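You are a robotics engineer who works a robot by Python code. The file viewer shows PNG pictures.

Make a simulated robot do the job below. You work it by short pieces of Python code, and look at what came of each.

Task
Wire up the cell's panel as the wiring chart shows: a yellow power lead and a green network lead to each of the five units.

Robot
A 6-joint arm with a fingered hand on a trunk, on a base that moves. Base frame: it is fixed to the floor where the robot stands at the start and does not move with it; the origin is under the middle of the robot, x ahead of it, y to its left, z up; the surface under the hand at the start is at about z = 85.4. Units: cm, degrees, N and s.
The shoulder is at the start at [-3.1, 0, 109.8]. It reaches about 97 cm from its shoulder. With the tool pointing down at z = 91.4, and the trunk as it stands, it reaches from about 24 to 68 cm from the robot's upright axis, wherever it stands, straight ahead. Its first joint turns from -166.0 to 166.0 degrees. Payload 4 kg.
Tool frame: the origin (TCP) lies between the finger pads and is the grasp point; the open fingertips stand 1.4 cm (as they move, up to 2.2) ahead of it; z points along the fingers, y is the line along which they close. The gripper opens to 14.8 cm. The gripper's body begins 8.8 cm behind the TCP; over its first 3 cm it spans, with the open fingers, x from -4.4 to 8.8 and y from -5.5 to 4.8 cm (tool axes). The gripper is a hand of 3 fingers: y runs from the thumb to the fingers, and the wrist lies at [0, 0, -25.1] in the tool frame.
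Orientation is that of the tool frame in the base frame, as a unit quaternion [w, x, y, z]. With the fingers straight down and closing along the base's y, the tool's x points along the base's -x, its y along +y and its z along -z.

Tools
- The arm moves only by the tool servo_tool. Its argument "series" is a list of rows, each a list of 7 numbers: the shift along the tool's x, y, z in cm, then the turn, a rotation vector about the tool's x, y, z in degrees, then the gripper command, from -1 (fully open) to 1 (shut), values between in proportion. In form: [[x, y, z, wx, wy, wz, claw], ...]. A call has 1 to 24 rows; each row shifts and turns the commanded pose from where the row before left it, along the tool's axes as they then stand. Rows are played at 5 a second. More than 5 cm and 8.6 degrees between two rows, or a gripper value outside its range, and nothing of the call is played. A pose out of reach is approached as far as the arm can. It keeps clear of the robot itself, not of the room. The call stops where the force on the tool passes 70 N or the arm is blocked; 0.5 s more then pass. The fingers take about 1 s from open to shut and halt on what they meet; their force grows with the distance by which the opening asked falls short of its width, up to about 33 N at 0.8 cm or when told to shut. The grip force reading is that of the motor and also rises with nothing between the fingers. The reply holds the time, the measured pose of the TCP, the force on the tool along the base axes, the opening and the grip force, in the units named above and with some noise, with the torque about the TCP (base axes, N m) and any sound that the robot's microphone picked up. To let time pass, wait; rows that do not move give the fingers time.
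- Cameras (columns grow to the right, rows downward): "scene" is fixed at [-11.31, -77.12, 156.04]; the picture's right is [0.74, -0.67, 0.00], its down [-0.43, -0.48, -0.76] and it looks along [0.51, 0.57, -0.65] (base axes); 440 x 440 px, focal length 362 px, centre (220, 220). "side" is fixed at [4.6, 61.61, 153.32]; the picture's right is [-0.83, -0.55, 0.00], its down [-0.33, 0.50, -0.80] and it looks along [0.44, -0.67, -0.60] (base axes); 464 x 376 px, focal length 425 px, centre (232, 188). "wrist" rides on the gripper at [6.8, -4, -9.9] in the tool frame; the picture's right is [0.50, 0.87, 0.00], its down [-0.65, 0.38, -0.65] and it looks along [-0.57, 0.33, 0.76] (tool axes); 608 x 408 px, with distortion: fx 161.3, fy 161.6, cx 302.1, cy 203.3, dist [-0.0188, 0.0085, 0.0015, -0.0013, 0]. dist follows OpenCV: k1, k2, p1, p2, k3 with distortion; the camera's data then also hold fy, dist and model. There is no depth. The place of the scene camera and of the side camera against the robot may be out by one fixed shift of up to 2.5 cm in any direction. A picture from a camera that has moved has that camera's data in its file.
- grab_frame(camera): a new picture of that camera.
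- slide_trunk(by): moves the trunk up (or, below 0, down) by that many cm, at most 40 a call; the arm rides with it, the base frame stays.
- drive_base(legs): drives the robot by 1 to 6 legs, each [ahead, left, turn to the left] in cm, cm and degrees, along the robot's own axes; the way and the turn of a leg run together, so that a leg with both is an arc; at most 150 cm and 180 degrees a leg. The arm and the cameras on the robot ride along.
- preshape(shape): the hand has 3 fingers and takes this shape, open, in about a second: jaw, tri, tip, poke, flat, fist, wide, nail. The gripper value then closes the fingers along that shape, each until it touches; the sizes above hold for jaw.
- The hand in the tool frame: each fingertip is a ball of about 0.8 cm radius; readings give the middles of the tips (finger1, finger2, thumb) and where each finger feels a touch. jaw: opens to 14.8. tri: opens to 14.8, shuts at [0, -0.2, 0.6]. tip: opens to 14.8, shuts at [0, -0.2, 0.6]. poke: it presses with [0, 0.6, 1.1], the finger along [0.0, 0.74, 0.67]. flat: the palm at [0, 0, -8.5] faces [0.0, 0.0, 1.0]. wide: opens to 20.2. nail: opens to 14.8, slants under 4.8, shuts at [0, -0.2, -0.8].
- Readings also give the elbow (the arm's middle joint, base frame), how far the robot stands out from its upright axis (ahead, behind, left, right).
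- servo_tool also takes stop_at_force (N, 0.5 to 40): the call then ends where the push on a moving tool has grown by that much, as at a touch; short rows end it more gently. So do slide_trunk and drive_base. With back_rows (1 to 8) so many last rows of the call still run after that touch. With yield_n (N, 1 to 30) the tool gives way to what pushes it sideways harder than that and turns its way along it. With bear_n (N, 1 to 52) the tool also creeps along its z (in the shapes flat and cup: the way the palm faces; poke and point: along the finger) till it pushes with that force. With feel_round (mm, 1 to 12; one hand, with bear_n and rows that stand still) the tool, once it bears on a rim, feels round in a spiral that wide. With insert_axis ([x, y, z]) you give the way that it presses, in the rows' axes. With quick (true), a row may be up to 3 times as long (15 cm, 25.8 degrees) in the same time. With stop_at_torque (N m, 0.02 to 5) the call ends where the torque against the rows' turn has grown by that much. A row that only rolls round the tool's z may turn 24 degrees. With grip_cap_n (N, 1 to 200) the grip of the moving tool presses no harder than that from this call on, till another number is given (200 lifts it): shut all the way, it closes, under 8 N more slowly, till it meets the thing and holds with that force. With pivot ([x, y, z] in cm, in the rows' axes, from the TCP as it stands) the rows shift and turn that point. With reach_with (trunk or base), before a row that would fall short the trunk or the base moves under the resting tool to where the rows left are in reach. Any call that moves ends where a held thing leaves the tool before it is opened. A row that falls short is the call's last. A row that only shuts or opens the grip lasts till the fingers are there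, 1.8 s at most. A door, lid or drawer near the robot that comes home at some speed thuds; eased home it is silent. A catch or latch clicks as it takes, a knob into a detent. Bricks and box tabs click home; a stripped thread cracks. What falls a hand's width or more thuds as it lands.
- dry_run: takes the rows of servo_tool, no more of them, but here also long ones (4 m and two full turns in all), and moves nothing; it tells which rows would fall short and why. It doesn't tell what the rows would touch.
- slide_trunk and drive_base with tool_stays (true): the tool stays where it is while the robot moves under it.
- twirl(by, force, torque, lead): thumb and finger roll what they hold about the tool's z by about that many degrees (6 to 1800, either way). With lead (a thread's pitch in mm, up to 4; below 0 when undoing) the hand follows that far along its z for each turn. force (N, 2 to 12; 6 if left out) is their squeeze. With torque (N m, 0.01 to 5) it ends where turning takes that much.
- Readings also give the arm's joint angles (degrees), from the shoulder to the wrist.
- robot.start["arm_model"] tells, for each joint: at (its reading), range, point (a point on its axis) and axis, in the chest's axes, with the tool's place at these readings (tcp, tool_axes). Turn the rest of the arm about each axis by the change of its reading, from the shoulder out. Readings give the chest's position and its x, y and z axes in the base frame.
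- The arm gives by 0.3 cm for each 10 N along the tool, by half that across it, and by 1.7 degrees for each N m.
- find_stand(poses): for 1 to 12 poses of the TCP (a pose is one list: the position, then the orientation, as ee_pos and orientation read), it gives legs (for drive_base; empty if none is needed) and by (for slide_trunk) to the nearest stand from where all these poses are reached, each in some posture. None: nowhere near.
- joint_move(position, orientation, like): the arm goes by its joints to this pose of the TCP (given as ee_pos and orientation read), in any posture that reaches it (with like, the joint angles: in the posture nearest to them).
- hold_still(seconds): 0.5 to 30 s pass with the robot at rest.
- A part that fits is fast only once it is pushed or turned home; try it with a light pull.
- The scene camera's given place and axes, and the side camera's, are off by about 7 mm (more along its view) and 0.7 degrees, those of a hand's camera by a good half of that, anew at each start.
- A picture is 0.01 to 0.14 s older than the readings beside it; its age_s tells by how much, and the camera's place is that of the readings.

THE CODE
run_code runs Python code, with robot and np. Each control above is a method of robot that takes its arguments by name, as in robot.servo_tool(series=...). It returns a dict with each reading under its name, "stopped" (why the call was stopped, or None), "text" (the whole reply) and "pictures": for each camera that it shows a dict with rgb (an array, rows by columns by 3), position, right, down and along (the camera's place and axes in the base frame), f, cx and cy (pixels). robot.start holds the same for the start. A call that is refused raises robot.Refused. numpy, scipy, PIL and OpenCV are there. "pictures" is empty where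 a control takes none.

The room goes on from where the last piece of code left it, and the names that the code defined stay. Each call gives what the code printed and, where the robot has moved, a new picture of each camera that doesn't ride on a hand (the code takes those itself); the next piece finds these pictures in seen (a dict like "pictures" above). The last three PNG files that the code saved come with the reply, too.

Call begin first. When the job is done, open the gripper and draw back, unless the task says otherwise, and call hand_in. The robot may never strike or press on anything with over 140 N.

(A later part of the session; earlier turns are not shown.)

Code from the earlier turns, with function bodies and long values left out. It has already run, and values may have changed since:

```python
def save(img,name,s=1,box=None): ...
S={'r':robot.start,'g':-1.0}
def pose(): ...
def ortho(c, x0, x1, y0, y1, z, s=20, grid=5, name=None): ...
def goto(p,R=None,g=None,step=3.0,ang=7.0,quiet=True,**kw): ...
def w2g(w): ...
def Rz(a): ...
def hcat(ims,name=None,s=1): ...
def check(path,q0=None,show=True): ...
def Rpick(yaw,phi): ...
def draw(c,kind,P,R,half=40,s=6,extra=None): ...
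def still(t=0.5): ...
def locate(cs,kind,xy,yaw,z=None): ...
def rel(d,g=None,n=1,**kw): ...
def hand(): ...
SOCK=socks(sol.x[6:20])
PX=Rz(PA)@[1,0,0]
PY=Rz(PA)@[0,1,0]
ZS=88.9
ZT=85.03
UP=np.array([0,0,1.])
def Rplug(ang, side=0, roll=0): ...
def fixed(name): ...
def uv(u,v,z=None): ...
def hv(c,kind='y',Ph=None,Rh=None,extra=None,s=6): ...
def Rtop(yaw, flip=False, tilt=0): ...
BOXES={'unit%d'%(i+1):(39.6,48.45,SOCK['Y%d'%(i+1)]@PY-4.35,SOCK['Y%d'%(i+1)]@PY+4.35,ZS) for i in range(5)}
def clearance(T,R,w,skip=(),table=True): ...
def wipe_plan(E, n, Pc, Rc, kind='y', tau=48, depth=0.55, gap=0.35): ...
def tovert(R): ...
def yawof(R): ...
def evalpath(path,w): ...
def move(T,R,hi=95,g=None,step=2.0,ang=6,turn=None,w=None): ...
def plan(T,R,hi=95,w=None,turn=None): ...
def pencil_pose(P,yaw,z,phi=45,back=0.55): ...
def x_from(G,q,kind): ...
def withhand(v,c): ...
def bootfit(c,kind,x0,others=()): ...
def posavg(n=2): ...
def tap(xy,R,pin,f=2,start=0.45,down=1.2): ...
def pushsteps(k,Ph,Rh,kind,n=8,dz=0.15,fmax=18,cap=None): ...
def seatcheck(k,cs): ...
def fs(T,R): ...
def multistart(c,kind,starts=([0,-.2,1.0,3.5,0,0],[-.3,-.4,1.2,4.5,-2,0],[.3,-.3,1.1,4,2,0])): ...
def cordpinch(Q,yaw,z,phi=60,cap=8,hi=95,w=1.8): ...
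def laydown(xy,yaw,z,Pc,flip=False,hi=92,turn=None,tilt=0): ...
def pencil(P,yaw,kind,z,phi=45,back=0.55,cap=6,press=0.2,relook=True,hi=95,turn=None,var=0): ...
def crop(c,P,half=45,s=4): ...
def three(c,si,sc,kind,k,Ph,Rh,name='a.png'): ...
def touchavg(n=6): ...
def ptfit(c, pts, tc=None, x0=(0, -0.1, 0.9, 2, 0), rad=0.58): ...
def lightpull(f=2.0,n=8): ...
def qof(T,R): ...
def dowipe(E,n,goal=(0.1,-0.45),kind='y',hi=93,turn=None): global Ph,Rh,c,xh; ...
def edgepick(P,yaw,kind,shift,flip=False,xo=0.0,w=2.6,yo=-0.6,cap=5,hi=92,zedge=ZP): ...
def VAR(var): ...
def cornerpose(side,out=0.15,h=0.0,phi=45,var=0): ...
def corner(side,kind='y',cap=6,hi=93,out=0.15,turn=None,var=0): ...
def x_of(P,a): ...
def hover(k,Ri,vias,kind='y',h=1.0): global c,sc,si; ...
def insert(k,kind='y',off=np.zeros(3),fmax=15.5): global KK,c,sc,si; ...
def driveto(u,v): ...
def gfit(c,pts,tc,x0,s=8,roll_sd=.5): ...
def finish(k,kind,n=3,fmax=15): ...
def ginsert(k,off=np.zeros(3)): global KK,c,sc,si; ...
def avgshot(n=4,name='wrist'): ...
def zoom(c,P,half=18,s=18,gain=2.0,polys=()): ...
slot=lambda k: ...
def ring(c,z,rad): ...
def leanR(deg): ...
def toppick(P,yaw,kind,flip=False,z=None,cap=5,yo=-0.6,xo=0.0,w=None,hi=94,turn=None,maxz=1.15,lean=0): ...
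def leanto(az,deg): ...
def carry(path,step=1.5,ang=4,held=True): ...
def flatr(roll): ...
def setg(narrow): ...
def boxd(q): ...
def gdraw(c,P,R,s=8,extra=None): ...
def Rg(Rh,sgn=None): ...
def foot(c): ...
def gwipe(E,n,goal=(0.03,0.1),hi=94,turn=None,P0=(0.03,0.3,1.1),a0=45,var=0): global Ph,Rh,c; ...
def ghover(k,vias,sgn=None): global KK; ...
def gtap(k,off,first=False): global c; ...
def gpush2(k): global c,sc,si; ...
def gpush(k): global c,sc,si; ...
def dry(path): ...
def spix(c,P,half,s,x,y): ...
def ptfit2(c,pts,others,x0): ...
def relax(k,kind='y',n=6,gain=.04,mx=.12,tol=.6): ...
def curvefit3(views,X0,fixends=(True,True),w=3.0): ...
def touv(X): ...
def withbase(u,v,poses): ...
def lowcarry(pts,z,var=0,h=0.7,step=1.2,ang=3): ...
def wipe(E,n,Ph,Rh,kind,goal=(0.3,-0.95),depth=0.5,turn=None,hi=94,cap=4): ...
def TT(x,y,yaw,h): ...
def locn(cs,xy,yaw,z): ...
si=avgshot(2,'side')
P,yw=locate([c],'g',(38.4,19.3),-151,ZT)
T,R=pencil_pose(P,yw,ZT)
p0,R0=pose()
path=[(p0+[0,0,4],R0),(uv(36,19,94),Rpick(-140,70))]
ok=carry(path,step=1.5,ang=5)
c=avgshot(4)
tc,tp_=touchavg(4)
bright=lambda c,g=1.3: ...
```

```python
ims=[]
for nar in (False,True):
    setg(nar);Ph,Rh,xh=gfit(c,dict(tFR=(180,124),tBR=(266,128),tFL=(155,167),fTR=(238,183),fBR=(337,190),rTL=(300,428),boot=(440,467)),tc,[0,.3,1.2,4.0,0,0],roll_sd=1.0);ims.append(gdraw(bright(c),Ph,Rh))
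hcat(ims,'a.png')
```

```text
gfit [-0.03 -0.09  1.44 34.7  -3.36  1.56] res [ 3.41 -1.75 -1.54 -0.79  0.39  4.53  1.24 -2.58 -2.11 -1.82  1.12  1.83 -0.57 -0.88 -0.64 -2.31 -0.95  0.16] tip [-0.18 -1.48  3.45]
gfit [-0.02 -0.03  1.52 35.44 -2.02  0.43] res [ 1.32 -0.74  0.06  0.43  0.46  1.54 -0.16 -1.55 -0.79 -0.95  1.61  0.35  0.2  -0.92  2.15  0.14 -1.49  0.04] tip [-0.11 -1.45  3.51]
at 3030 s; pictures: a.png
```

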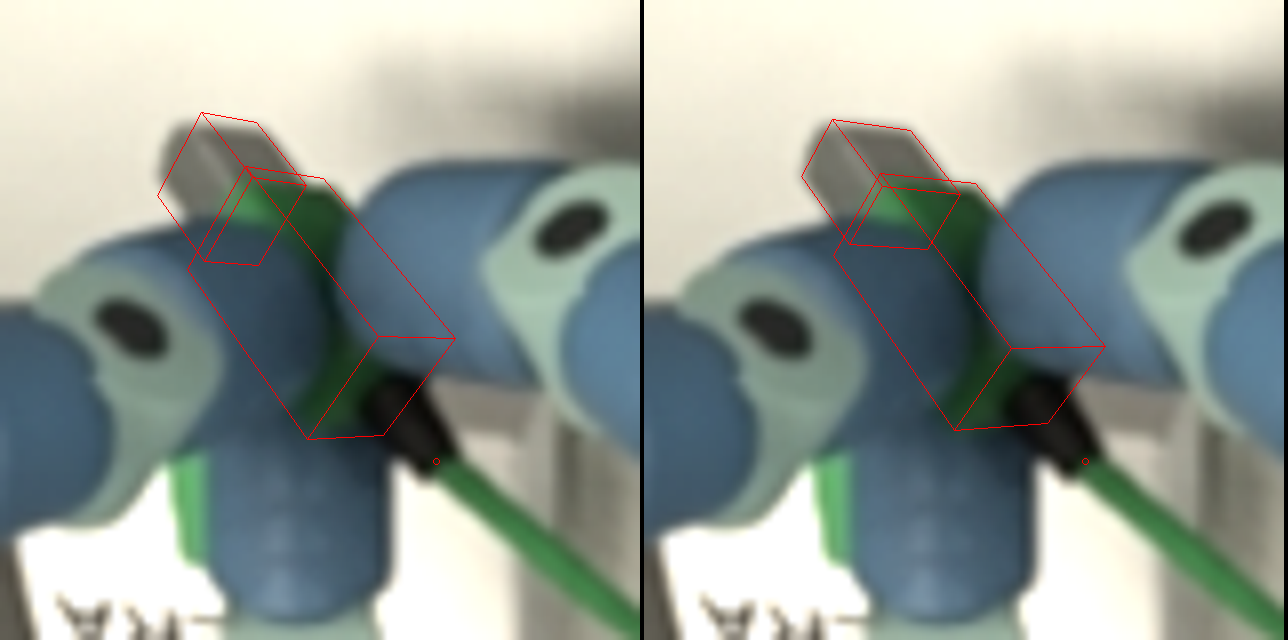

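```python
ok=gwipe(uv(42.0,BOXES['unit1'][3],ZS),-PY,hi=95,P0=None);print(ok)
p0,R0=pose();Ph=np.array([-.08,.3,1.45]);Rh=Rplug(20,-2)
Ri=min([Rg(Rh,s_) for s_ in (1,-1)],key=lambda R:(R@[0,-1,0])@PX)
path=[(p0+UP*2,R0),(uv(35,18,96),Rtop(120))];print(check(path));ok=carry(path,step=1.5,ang=5)
c=avgshot(4);tc,tp_=touchavg(4);print(tc,tp_);hv(bright(c),s=8).save('a.png')
T=SOCK['N3']-Ri@(Ph+2.45*Rh[:,0]);print(clearance(T-UP*1.4,Ri,1.0),clearance(T-UP*1.1,Ri,2.05))
for b in ((1.4,11.5),(-3,14),(-6,12),(-3,20),(-10,8)): print(b,withbase(*b,[(T,Ri),(T+UP*8,Ri)]))
print(S['r']['text'][-600:])
```

```text
wipe dist 1.38 [(1.71, 'unit1', 'f3.0tip'), (4.59, 'Y1', 'f3.1')]
tips [[1.22, 0.51, 0.64], [-1.3, 0.48, 0.59], [0.06, -0.76, 0.3]] w 0.93 gf 4.4 F [-0.35, 0.58, -0.37] {'touch': [[0.61, 0.47, 0.64], [-0.71, 0.49, 0.59], None]} None
tips [[1.19, 0.41, 0.5], [-1.23, 0.35, 0.6], [0.05, -0.61, 0.35]] w 0.87 gf 8.2 F [0.04, 0.24, 0.09] {'touch': [[0.62, 0.39, 0.56], [-0.76, 0.34, 0.62], [-0.04, -0.14, 0.52]]} None
True
[46.4 11.4 96.6] [ -1.  11.   0. 110.  -0.  49. -68.] margin 37 err 0.00 j6min 49
[38.4  8.8 96. ] [  3.   2.   0. 125.   1.  43. -33.] margin 22 err 0.00 j6min 43
True
[[ 0.74  0.46  0.61]
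 [-0.6   0.51  0.65]
 [-0.01 -0.03  0.5 ]] [[ 1.2   0.41  0.54]
 [-1.25  0.49  0.6 ]
 [ 0.05 -0.61  0.35]]
[(0.5, 'ctl', 'f3.0tip'), (0.56, 'N4', 'f2.1')] [(0.49, 'N4', 'f2.0'), (0.62, 'ctl', 'f3.0tip')]
(1.4, 11.5) [(array([ 52.,  -1.,   0., 146.,  59.,  25., -90.]), np.float64(0.0), 1), (array([ 55., -12.,   0., 140.,  37.,  38., -67.]), np.float64(0.0), 7)]
(-3, 14) [(array([ 51.,   5.,   0., 137.,  54.,  26., -83.]), np.float64(0.0), 10), (array([ 53.,  -5.,   0., 132.,  36.,  38., -65.]), np.float64(0.0), 15)]
(-6, 12) [(array([ 45.,   6.,   0., 135.,  51.,  24., -75.]), np.float64(0.0), 12), (array([ 47.,  -4.,   0., 129.,  34.,  36., -57.]), np.float64(0.0), 18)]
(-3, 20) [(array([ 59.,  10.,   0., 131.,  51.,  30., -87.]), np.float64(0.0), 16), (array([ 61.,   1.,   0., 126.,  38.,  41., -72.]), np.float64(0.0), 21)]
(-10, 8) [(array([ 36.,   7.,   0., 131.,  44.,  21., -60.]), np.float64(0.0), 16), (array([ 37.,  -2.,   0., 126.,  28.,  33., -43.]), np.float64(0.0), 21)]
rce: [0.0, -0.1, 0.2]
mean force: [0.1, 0.41, 0.08]
torque: [-0.03, -0.01, -0.01]
grip_width: 0.78
gripper_force: 7.7
shape: tip
fingertips: [[1.2, 0.42, 0.58], [-1.25, 0.49, 0.6], [0.05, -0.61, 0.35]]
touch: [[0.62, 0.5, 0.64], [-0.54, 0.52, 0.66], [0.01, -0.05, 0.44]]
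joint angles: [2.9, 1.7, 0.0, 125.3, 1.2, 43.5, -33.9]
elbow: [11.73, 9.86, 143.87]
trunk travel left (down, up): [-22.9, 8.8]
robot x, y, heading: [4.15, 10.77, -0.1]
stands out: [39.4, 30.1, 35.4, 26.0]
chest position: [-2.21, 10.49, 108.17]
chest axes: [[0.986, -0.0014, -0.1668], [0.0014, 1.0, 0.0], [0.1668, -0.0002, 0.986]]
at 3049 s; pictures: scene, side, b.png, c.png, a.png
```

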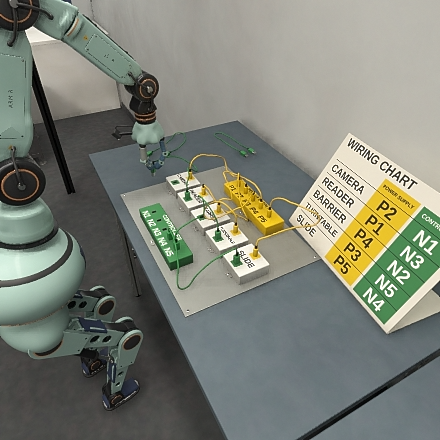

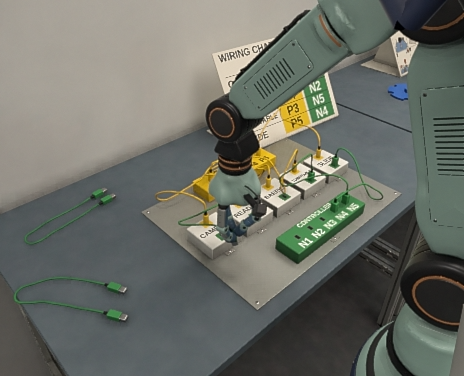

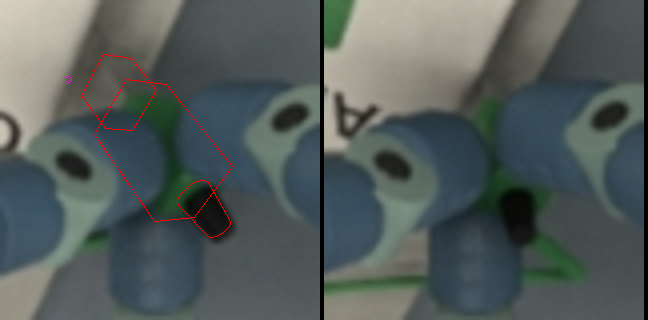

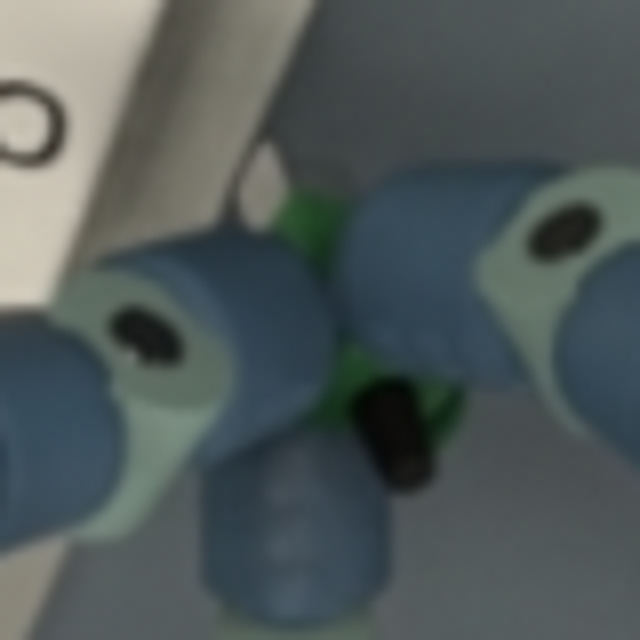

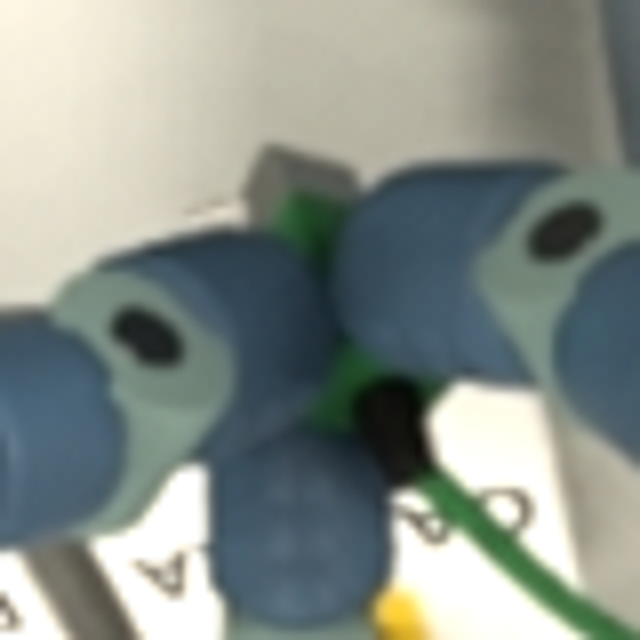

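```python
Ph,Rh,xh=gfit(c,dict(tFR=(268,143),tBR=(352,167),tFL=(241,196),fTR=(297,192),rTL=(310,418),rTR=(352,345),boot=(408,472)),tc,[0,.4,1.5,1.8,0,0],roll_sd=.3)
gdraw(bright(c),Ph,Rh).save('b.png')
driveto(-6,13);still();hand();print(pose()[0])
sg_=min((1,-1),key=lambda s_:(Rg(Rh,s_)@[0,-1,0])@PX)
ghover('N3',[uv(30,8,98),uv(29.3,-2.5,98.5)],sg_);save(c['rgb'],'c.png',2)
```

```text
gfit [-0.01  0.36  1.53 16.21 -2.77 -1.74] res [ 0.58 -0.16  0.49  0.34  0.18  0.15 -0.7  -1.23 -1.1   1.05  0.83 -0.67  1.71 -0.51  2.29  0.84 -1.03 -0.58] tip [-0.13 -0.32  3.88]
base [-2.61, 14.0, -0.2] uv -5.987092400276617 12.921564324436495 None
tips [[1.2, 0.42, 0.58], [-1.25, 0.49, 0.6], [0.05, -0.61, 0.35]] w 0.79 gf 8.1 F [0.03, -0.04, -0.45] {'touch': [[0.75, 0.62, 0.58], [-0.57, 0.51, 0.57], [-0.01, 0.03, 0.49]]} None
[31.47 12.13 95.98]
[(0.54, 'N4', 'f2.1'), (0.89, 'ctl', 'f3.0tip')] (array([ 46.,   8.,   0., 131.,  40.,  27., -63.]), np.float64(0.0), 16)
goto: err 0.48 cm 0.3 deg pos [27.83, -9.23, 98.29] F [-0.7, -0.6, -0.5] w 0.79 gf 7.8 q [41.0, 2.7, 0.0, 122.8, 18.8, 42.7, -60.6] stop: None
tips [[1.22, 0.38, 0.55], [-1.18, 0.37, 0.62], [0.05, -0.61, 0.35]] w 0.78 gf 8.1 F [0.11, -0.19, -0.18] {'touch': [[0.61, 0.4, 0.61], [-0.72, 0.41, 0.59], [-0.03, 0.05, 0.51]]} None
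sockoff None
tap at [0. 0.] -> tip off [-0.02  0.02  0.02] F [ 0.12 -0.08  0.39] stopped
at 3070 s; pictures: scene, side, b.png, a.png, c.png
```

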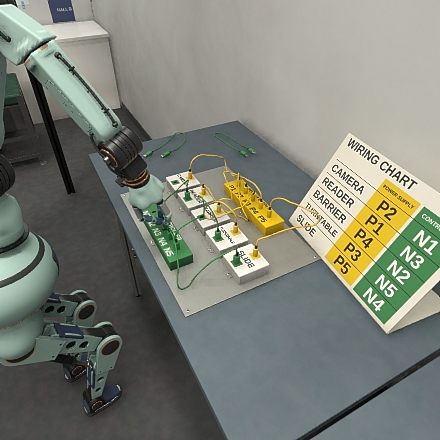

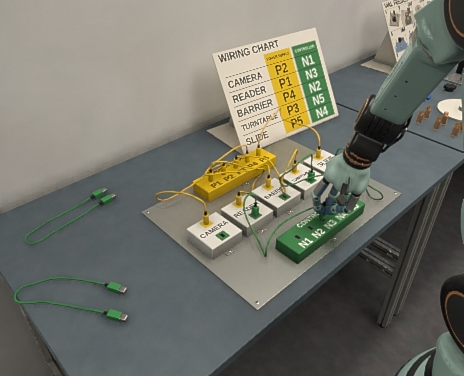

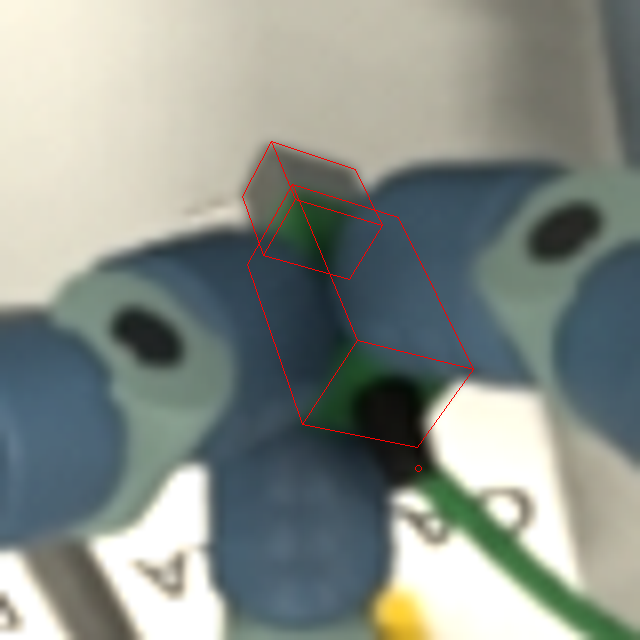

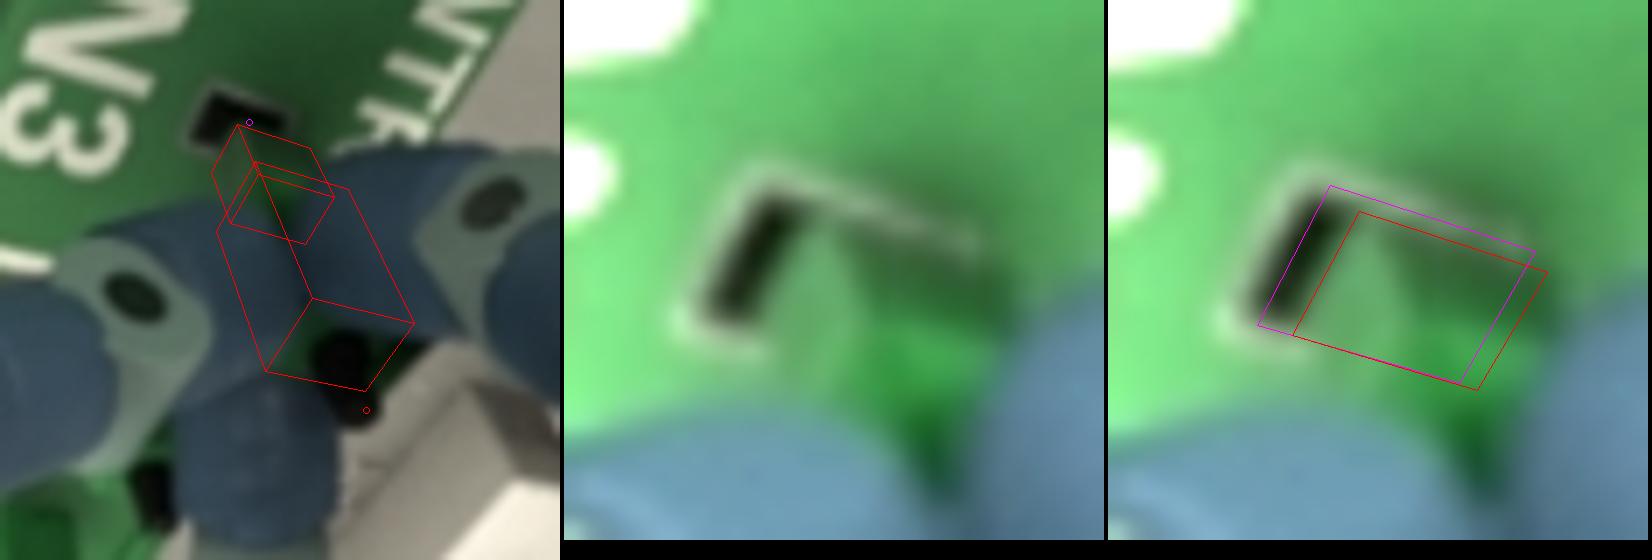

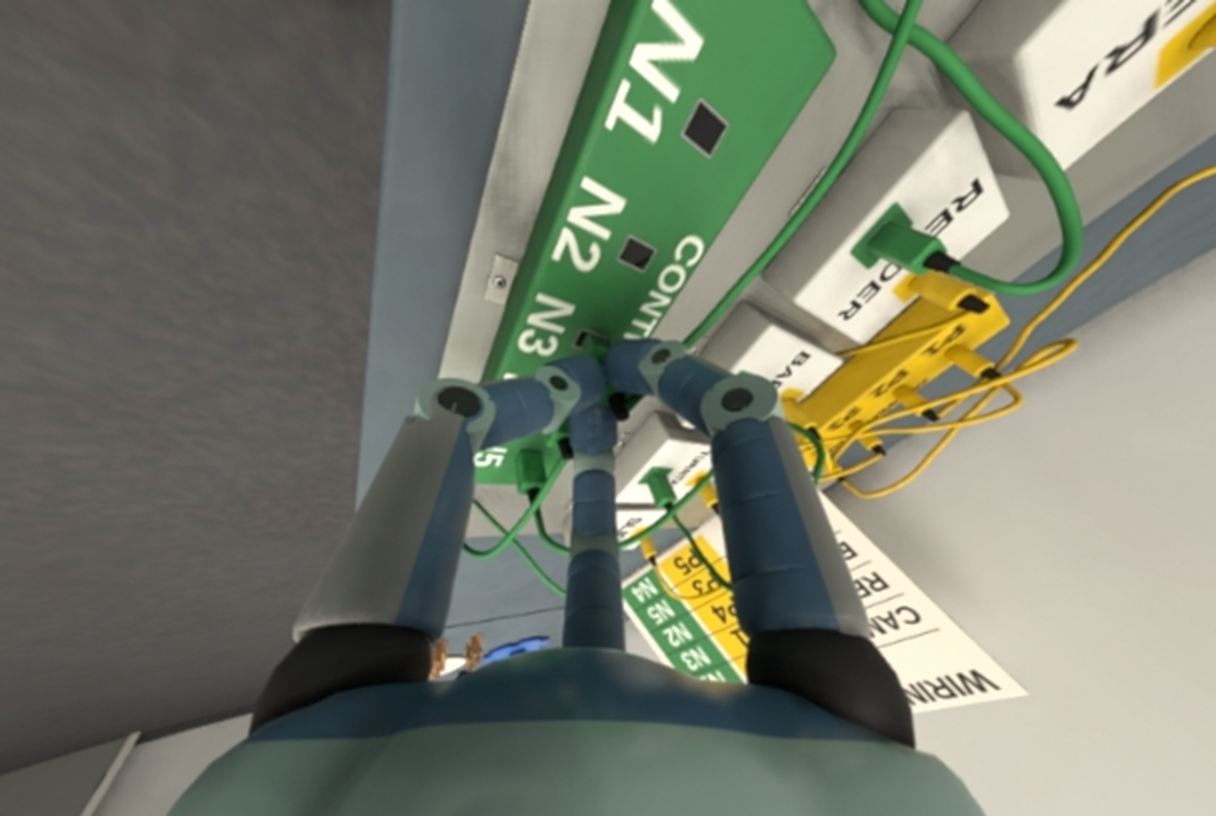

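```python
gtap('N3',-PX*.23+PY*.02)
```

```text
tap at [-0.23  0.02] -> tip off [-0.02 -0.02 -0.14] F [ 0.19  0.01 -0.02] stopped
at 3077 s; pictures: scene, side, a.png
```

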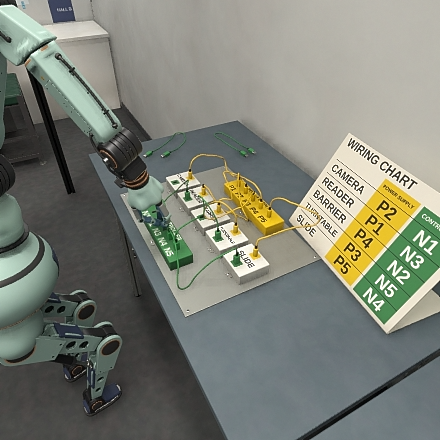

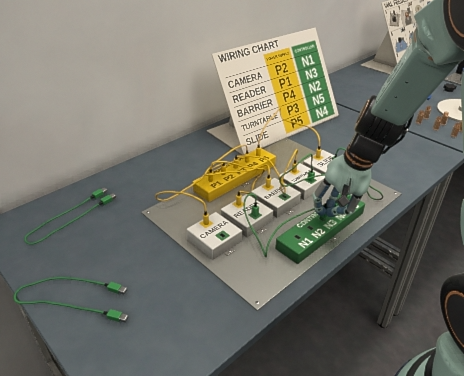

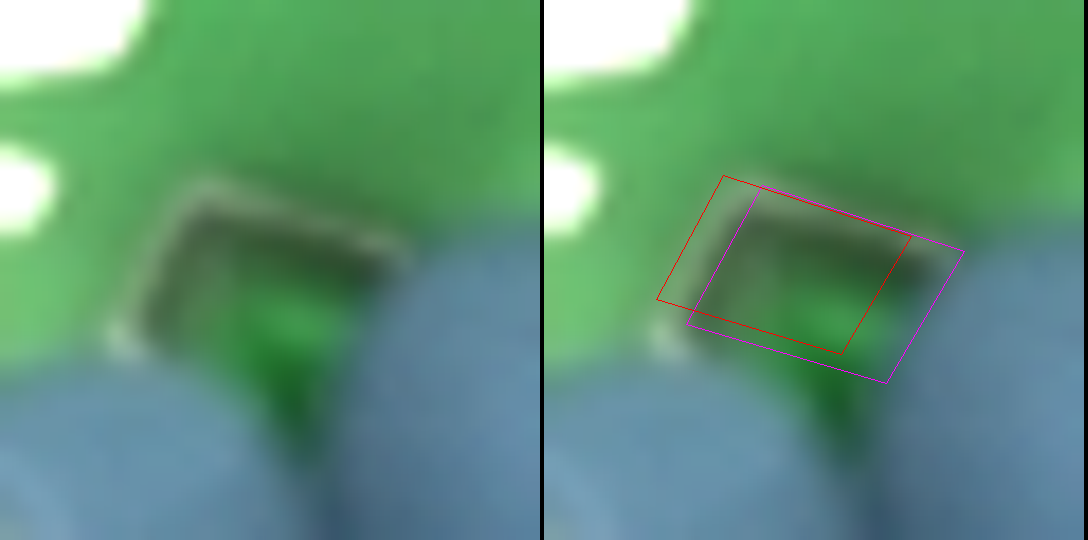

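```python
print(gpush('N3'));save(c['rgb'],'c.png',2)
```

```text
tip [-0.39 -0.14 -0.26] F [-0.1  -0.33  2.63] gf 7.6 tips [ 1.22  0.38  0.55 -1.18  0.37  0.62 -0.05 -0.57  0.44] []
tip [-0.38 -0.07 -0.57] F [-0.45 -0.59  3.36] gf 8.4 tips [ 1.22  0.38  0.55 -1.18  0.37  0.62 -0.05 -0.57  0.44] []
tip [-0.42  0.03 -0.62] F [-0.8  -0.37  5.15] gf 7.8 tips [ 1.22  0.38  0.55 -1.18  0.37  0.62 -0.05 -0.57  0.44] []
tip [-0.37  0.02 -0.74] F [-1.18 -1.03  6.52] gf 7.4 tips [ 1.22  0.38  0.55 -1.18  0.37  0.62 -0.05 -0.57  0.44] []
tip [-0.3  -0.01 -0.88] F [-1.19 -0.59  9.64] gf 9.0 tips [ 1.22  0.38  0.55 -1.18  0.37  0.62 -0.05 -0.57  0.44] []
deep 0.88
tip [-0.45 -0.09 -1.1 ] F [-1.33  0.17 10.89] gf 12.5 tips [ 1.22  0.38  0.55 -1.19  0.38  0.51  0.05 -0.52  0.3 ] []
tip [-0.39 -0.04 -0.89] F [-1.64 -0.69 15.  ] gf 11.9 tips [ 1.22  0.38  0.55 -1.15  0.55  0.54  0.05 -0.52  0.3 ] []
tip [-0.36  0.06 -1.18] F [-0.83 -0.35 10.71] gf 11.9 tips [ 1.22  0.38  0.55 -1.23  0.43  0.5   0.05 -0.52  0.3 ] ['heard: snap']
tip [-0.39  0.04 -1.23] F [-0.65  0.52 15.88] gf 11.9 tips [ 1.22  0.38  0.55 -1.04  0.45  0.53 -0.02 -0.45  0.28] []
pull F [0.54, -0.2, -2.03] after 3 steps
True
at 3094 s; pictures: scene, side, a.png, c.png
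```

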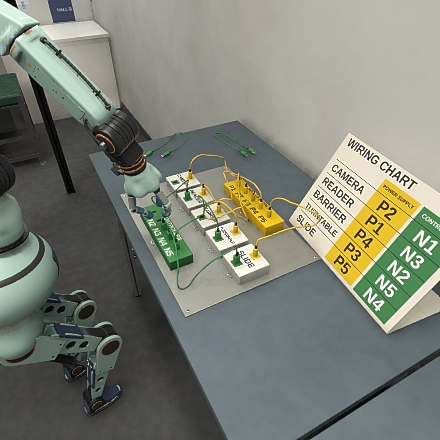

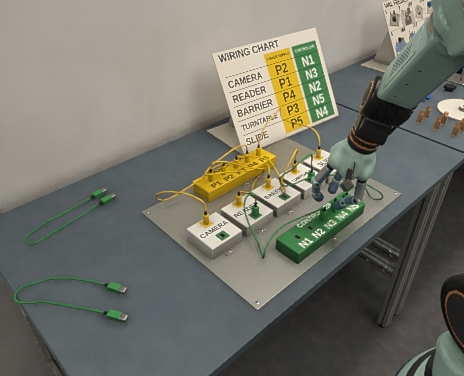

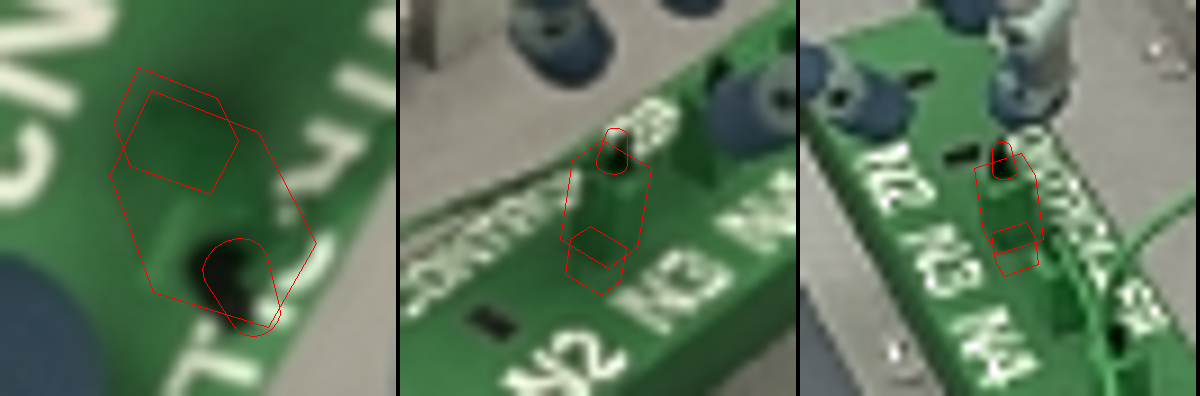

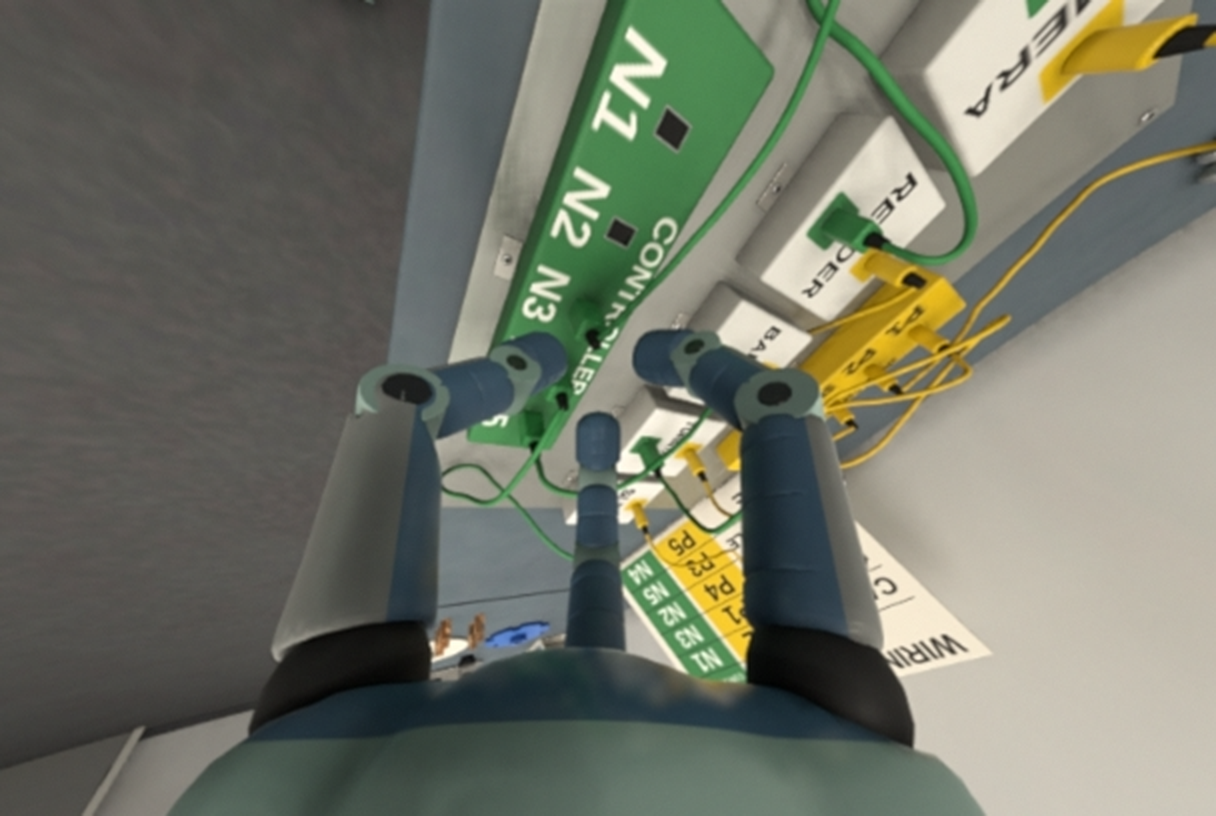

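```python
r=rel(UP*8,None,4,stop_at_force=3);setg(False)
goto(np.array([33,4,108.]),Rtop(76),step=3,ang=6);driveto(12.5,17.5);still();print(pose()[0])
move(np.array([55,24,94.]),Rtop(76),hi=100,g=w2g(7));c=avgshot(4);si=avgshot(2,'side')
P,yw=locate([c],'g',(56.2,27.2),180,ZT);T,R=pencil_pose(P,yw,ZT);print(qof(T,R),qof(T+UP*5,R))
hcat([ortho(c,44,68,18,38,ZT+.6,28,2),draw(c,'g',P,Rz(yw),35,7)],'a.png')
```

```text
goto: err 0.41 cm 0.5 deg pos [33.3, 3.91, 108.27] F [0.1, -0.1, -0.2] w 3.02 gf 0.0 q [15.8, -3.6, 0.0, 109.4, 2.7, 64.8, -2.5] stop: None
base [16.27, 13.59, 0.1] uv 12.409202403726761 17.187573874847548 None
[ 52.23   3.87 108.32]
plug [55.55 26.58 85.61] yaw 191.9 rms 0.083
(array([-15.,  49.,   0.,  72.,   1.,  94.,   4.]), np.float64(0.0), 21) (array([-16.,  45.,   0.,  72.,   1.,  99.,   4.]), np.float64(0.0), 16)
at 3106 s; pictures: scene, side, a.png
```

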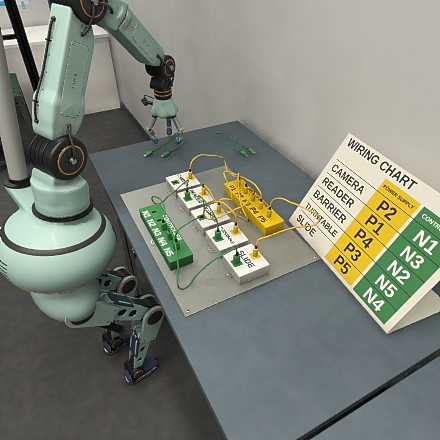

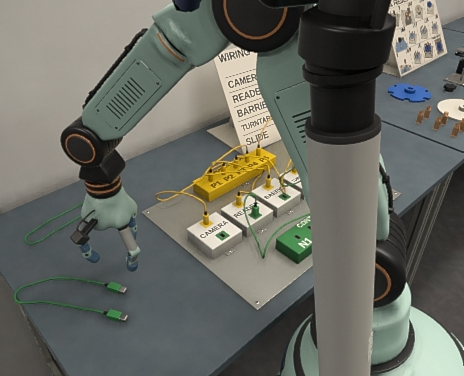

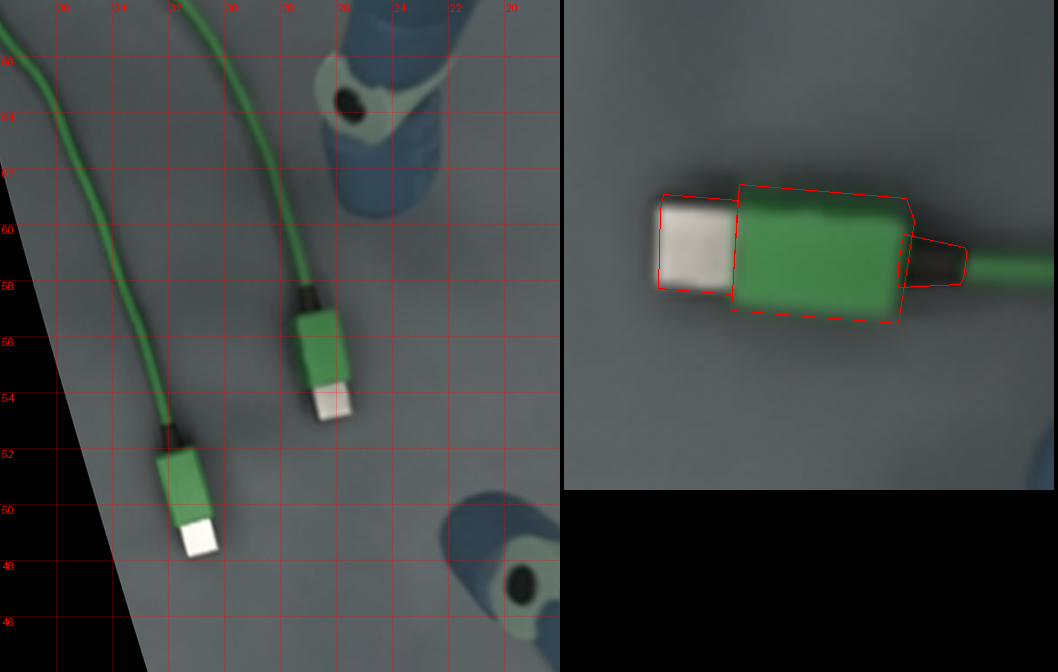

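```python
ok=pencil(P,yw,'g',ZT,hi=94,cap=7);print(ok)
if ok:
    p0,R0=pose();path=[(p0+[-1,-1,4],R0),(np.array([55,20,95.]),Rpick(-140,70))];print(check(path));ok=carry(path,step=1.5,ang=5)
    driveto(4,10);still();hand();print(pose()[0])
    ok=gwipe(uv(42.5,BOXES['unit1'][3],ZS),-PY,hi=95);print(ok)
```

```text
clear [(14.38, 'panel', 'f2.2'), (17.24, 'unit1', 'f2.1')]
plug [55.55 26.51 85.61] yaw 190.6 rms 0.147
down [0.87 0.86 2.82] [[1.19, 1.26, 1.48], [-1.23, 1.2, 1.54], None]
tips [[1.27, 0.61, 0.59], [-1.27, 0.56, 0.58], [0.04, -0.63, 0.58]] w 0.77 gf 6.4 F [0.13, -0.45, -0.48] {'touch': [[0.82, 0.57, 0.47], [-0.76, 0.65, 0.61], [0.04, -0.11, 0.87]]} None
True
[55.  25.5 92.7] [-15.  42.   0.  76.   1.  98.   4.] margin 17 err 0.00 j6min 98
[55. 20. 95.] [-14.  20.   0. 102. -12.  67. -19.] margin 32 err 0.00 j6min 67
True
base [5.98, 8.58, -0.1] uv 3.6754813645448157 9.791202006846952 None
tips [[1.27, 0.61, 0.59], [-1.27, 0.56, 0.58], [0.04, -0.63, 0.58]] w 0.7 gf 7.2 F [-0.33, -0.21, -0.28] {'touch': [[0.73, 0.58, 0.51], [-0.78, 0.64, 0.6], [0.01, -0.15, 0.96]]} None
[44.86 14.97 95.16]
wipe dist 1.53 [(1.04, 'unit1', 'f3.0tip'), (3.64, 'Y1', 'f3.1')]
tips [[1.42, 0.59, 0.59], [-1.29, 0.65, 0.71], [0.02, -0.49, 0.46]] w 0.75 gf 4.0 F [0.62, 0.47, -0.54] {'touch': [[0.73, 0.56, 0.48], [-0.79, 0.57, 0.59], None]} None
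tips [[1.25, 0.52, 0.52], [-1.34, 0.49, 0.49], [0.06, -0.44, 0.36]] w 0.82 gf 7.8 F [-0.36, 0.26, -0.05] {'touch': [[0.86, 0.49, 0.51], [-0.68, 0.43, 0.62], [-0.03, 0.2, 0.58]]} None
True
at 3139 s; pictures: scene, side, a.png, b.png, c.png
```

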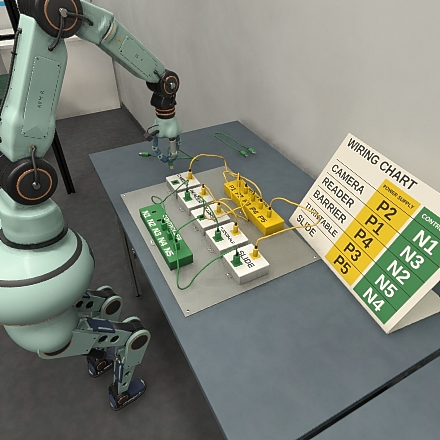

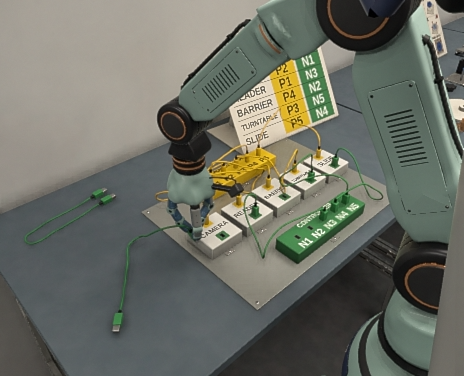

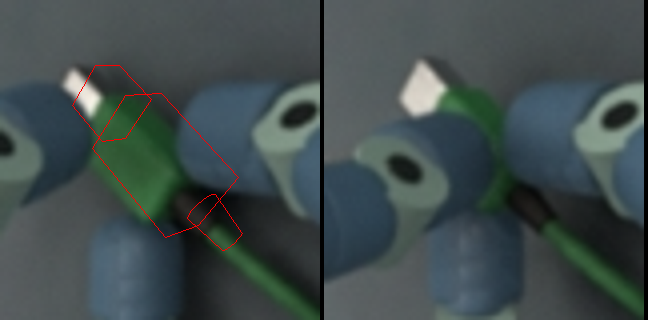

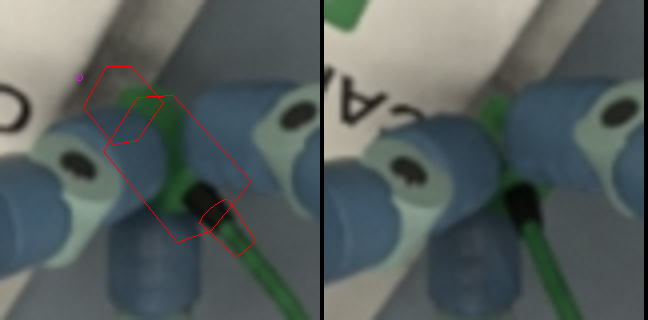

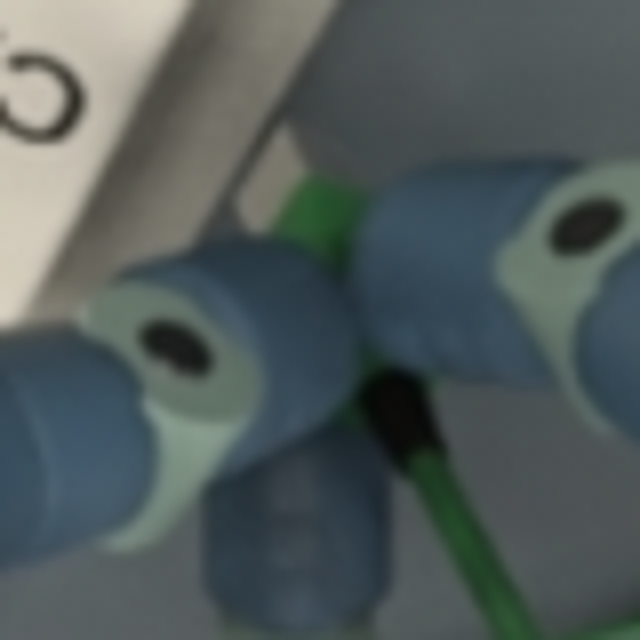

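```python
p0,R0=pose();path=[(p0+UP*1.5,R0),(uv(42.5,19,95.2),R0)];ok=carry(path,step=1.2)
c=avgshot(4);tc,tp_=touchavg(4);print(tc,tp_);hv(bright(c),s=8).save('a.png')
```

```text
[[ 0.78  0.49  0.46]
 [-0.73  0.49  0.59]
 [-0.02  0.21  0.6 ]] [[ 1.25  0.52  0.52]
 [-1.32  0.51  0.57]
 [ 0.05 -0.41  0.38]]
at 3143 s; pictures: scene, side, a.png
```

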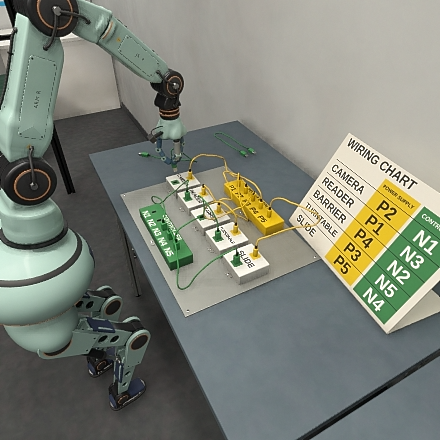

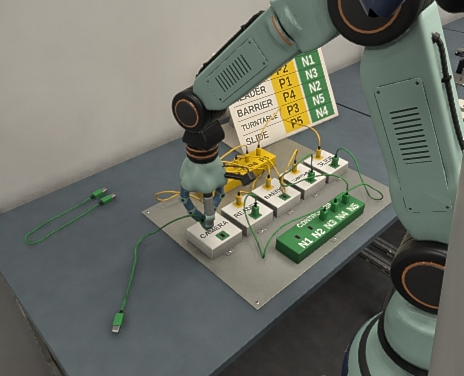

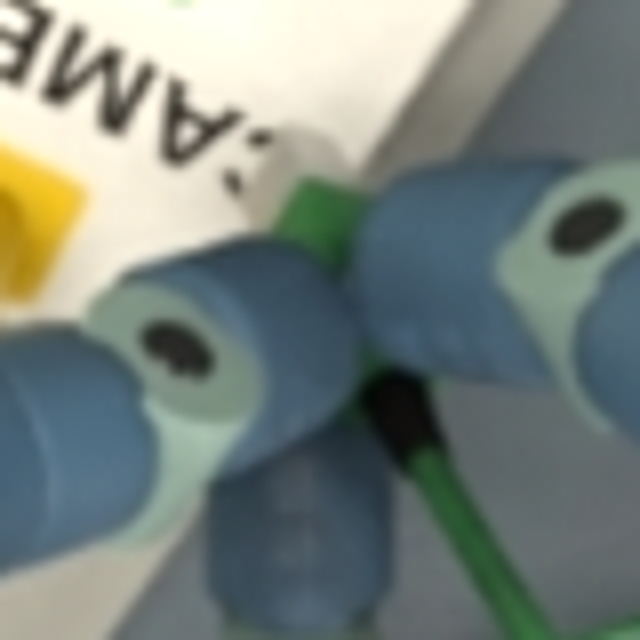

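```python
Ph,Rh,xh=gfit(c,dict(tFR=(286,121),tBR=(338,141),tFL=(237,198),fTR=(312,174),boot=(423,458)),tc,[0,.4,1.6,1.8,0,0],roll_sd=.3)
gdraw(bright(c),Ph,Rh).save('b.png')
Ri=Rg(Rh);pin=Ph+2.45*Rh[:,0];T=SOCK['G3']-Ri@pin;print(Ri@[0,-1,0],clearance(T-UP*1.3,Ri,1.0),qof(T,Ri))
p0,R0=pose();path=[(p0+UP*4-PX*2,R0),(T+PY*12+UP*9.5-PX*2,Ri),(T+PY*4.5+UP*8,Ri),(T+PY*3.5+UP*3.5,Ri),(T+PY*1.5+UP*1.5,Ri)]
print(check(path),[clearance(a,b,1)[0] for a,b in path]);ims=[]
for p_,R_ in path:
    r=goto(p_,R_,step=1.3,ang=4,stop_at_force=3)
    if r['stopped'] or not r.get('touch'): print('STOP');break
c=avgshot(2);hand();si=fixed('side');sc=fixed('scene');Q=SOCK['G3']+UP*2
hcat([gdraw(bright(c),Ph,Rh,s=7,extra=[SOCK['G3']]),zoom(si,Q,40,7,1.1),zoom(sc,Q,40,7,1.0)],'a.png');save(c['rgb'],'c.png',2)
```

```text
gfit [-0.05  0.39  1.8  19.84 -2.31  1.44] res [-0.05  0.21  0.42  0.2   0.31  0.13 -0.6  -0.98  0.83 -0.05  0.96  0.29 -0.42  0.48] tip [-0.15 -0.44  4.1 ]
[-0.22 -0.91 -0.34] [(0.9, 'unit3', 'f3.0tip'), (1.66, 'Y3', 'f2.1')] (array([  45.,   22.,    0.,  107.,   26.,   60., -138.]), np.float64(0.0), 34)
[44.1  8.2 99.3] [  1.   3.   0. 116.   0.  51. -77.] margin 31 err 0.00 j6min 51
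[ 39.7  -3.6 102.4] [  33.    4.    0.  114.   25.   65. -123.] margin 33 err 0.00 j6min 65
[ 39.8 -11.4 100.9] [  41.   12.    0.  107.   24.   68. -130.] margin 40 err 0.00 j6min 68
[ 39.5 -12.3  96.4] [  42.   16.    0.  109.   26.   62. -134.] margin 38 err 0.00 j6min 62
[ 39.  -14.3  94.4] [  44.   19.    0.  108.   26.   61. -136.] margin 36 err 0.00 j6min 61
True [(7.86, 'Y1', 'f2.0tip'), (8.26, 'G2', 'f3.0tip'), (8.54, 'Y3', 'f3.0tip'), (5.2, 'Y3', 'f3.0tip'), (3.48, 'Y3', 'f2.0')]
goto: err 0.40 cm 0.0 deg pos [44.01, 8.47, 99.01] F [-0.1, 0.2, 0.2] w 0.75 gf 7.9 q [0.4, 3.6, 0.0, 116.4, 0.0, 50.7, -76.4] stop: None
tips [[1.25, 0.52, 0.52], [-1.28, 0.54, 0.51], [-0.02, -0.47, 0.29]] w 0.83 gf 8.2 F [0.0, 0.0, -0.4] {'touch': [[0.67, 0.54, 0.48], [-0.71, 0.5, 0.54], [-0.04, 0.18, 0.58]]} None
at 3159 s; pictures: scene, side, b.png, a.png, c.png
```

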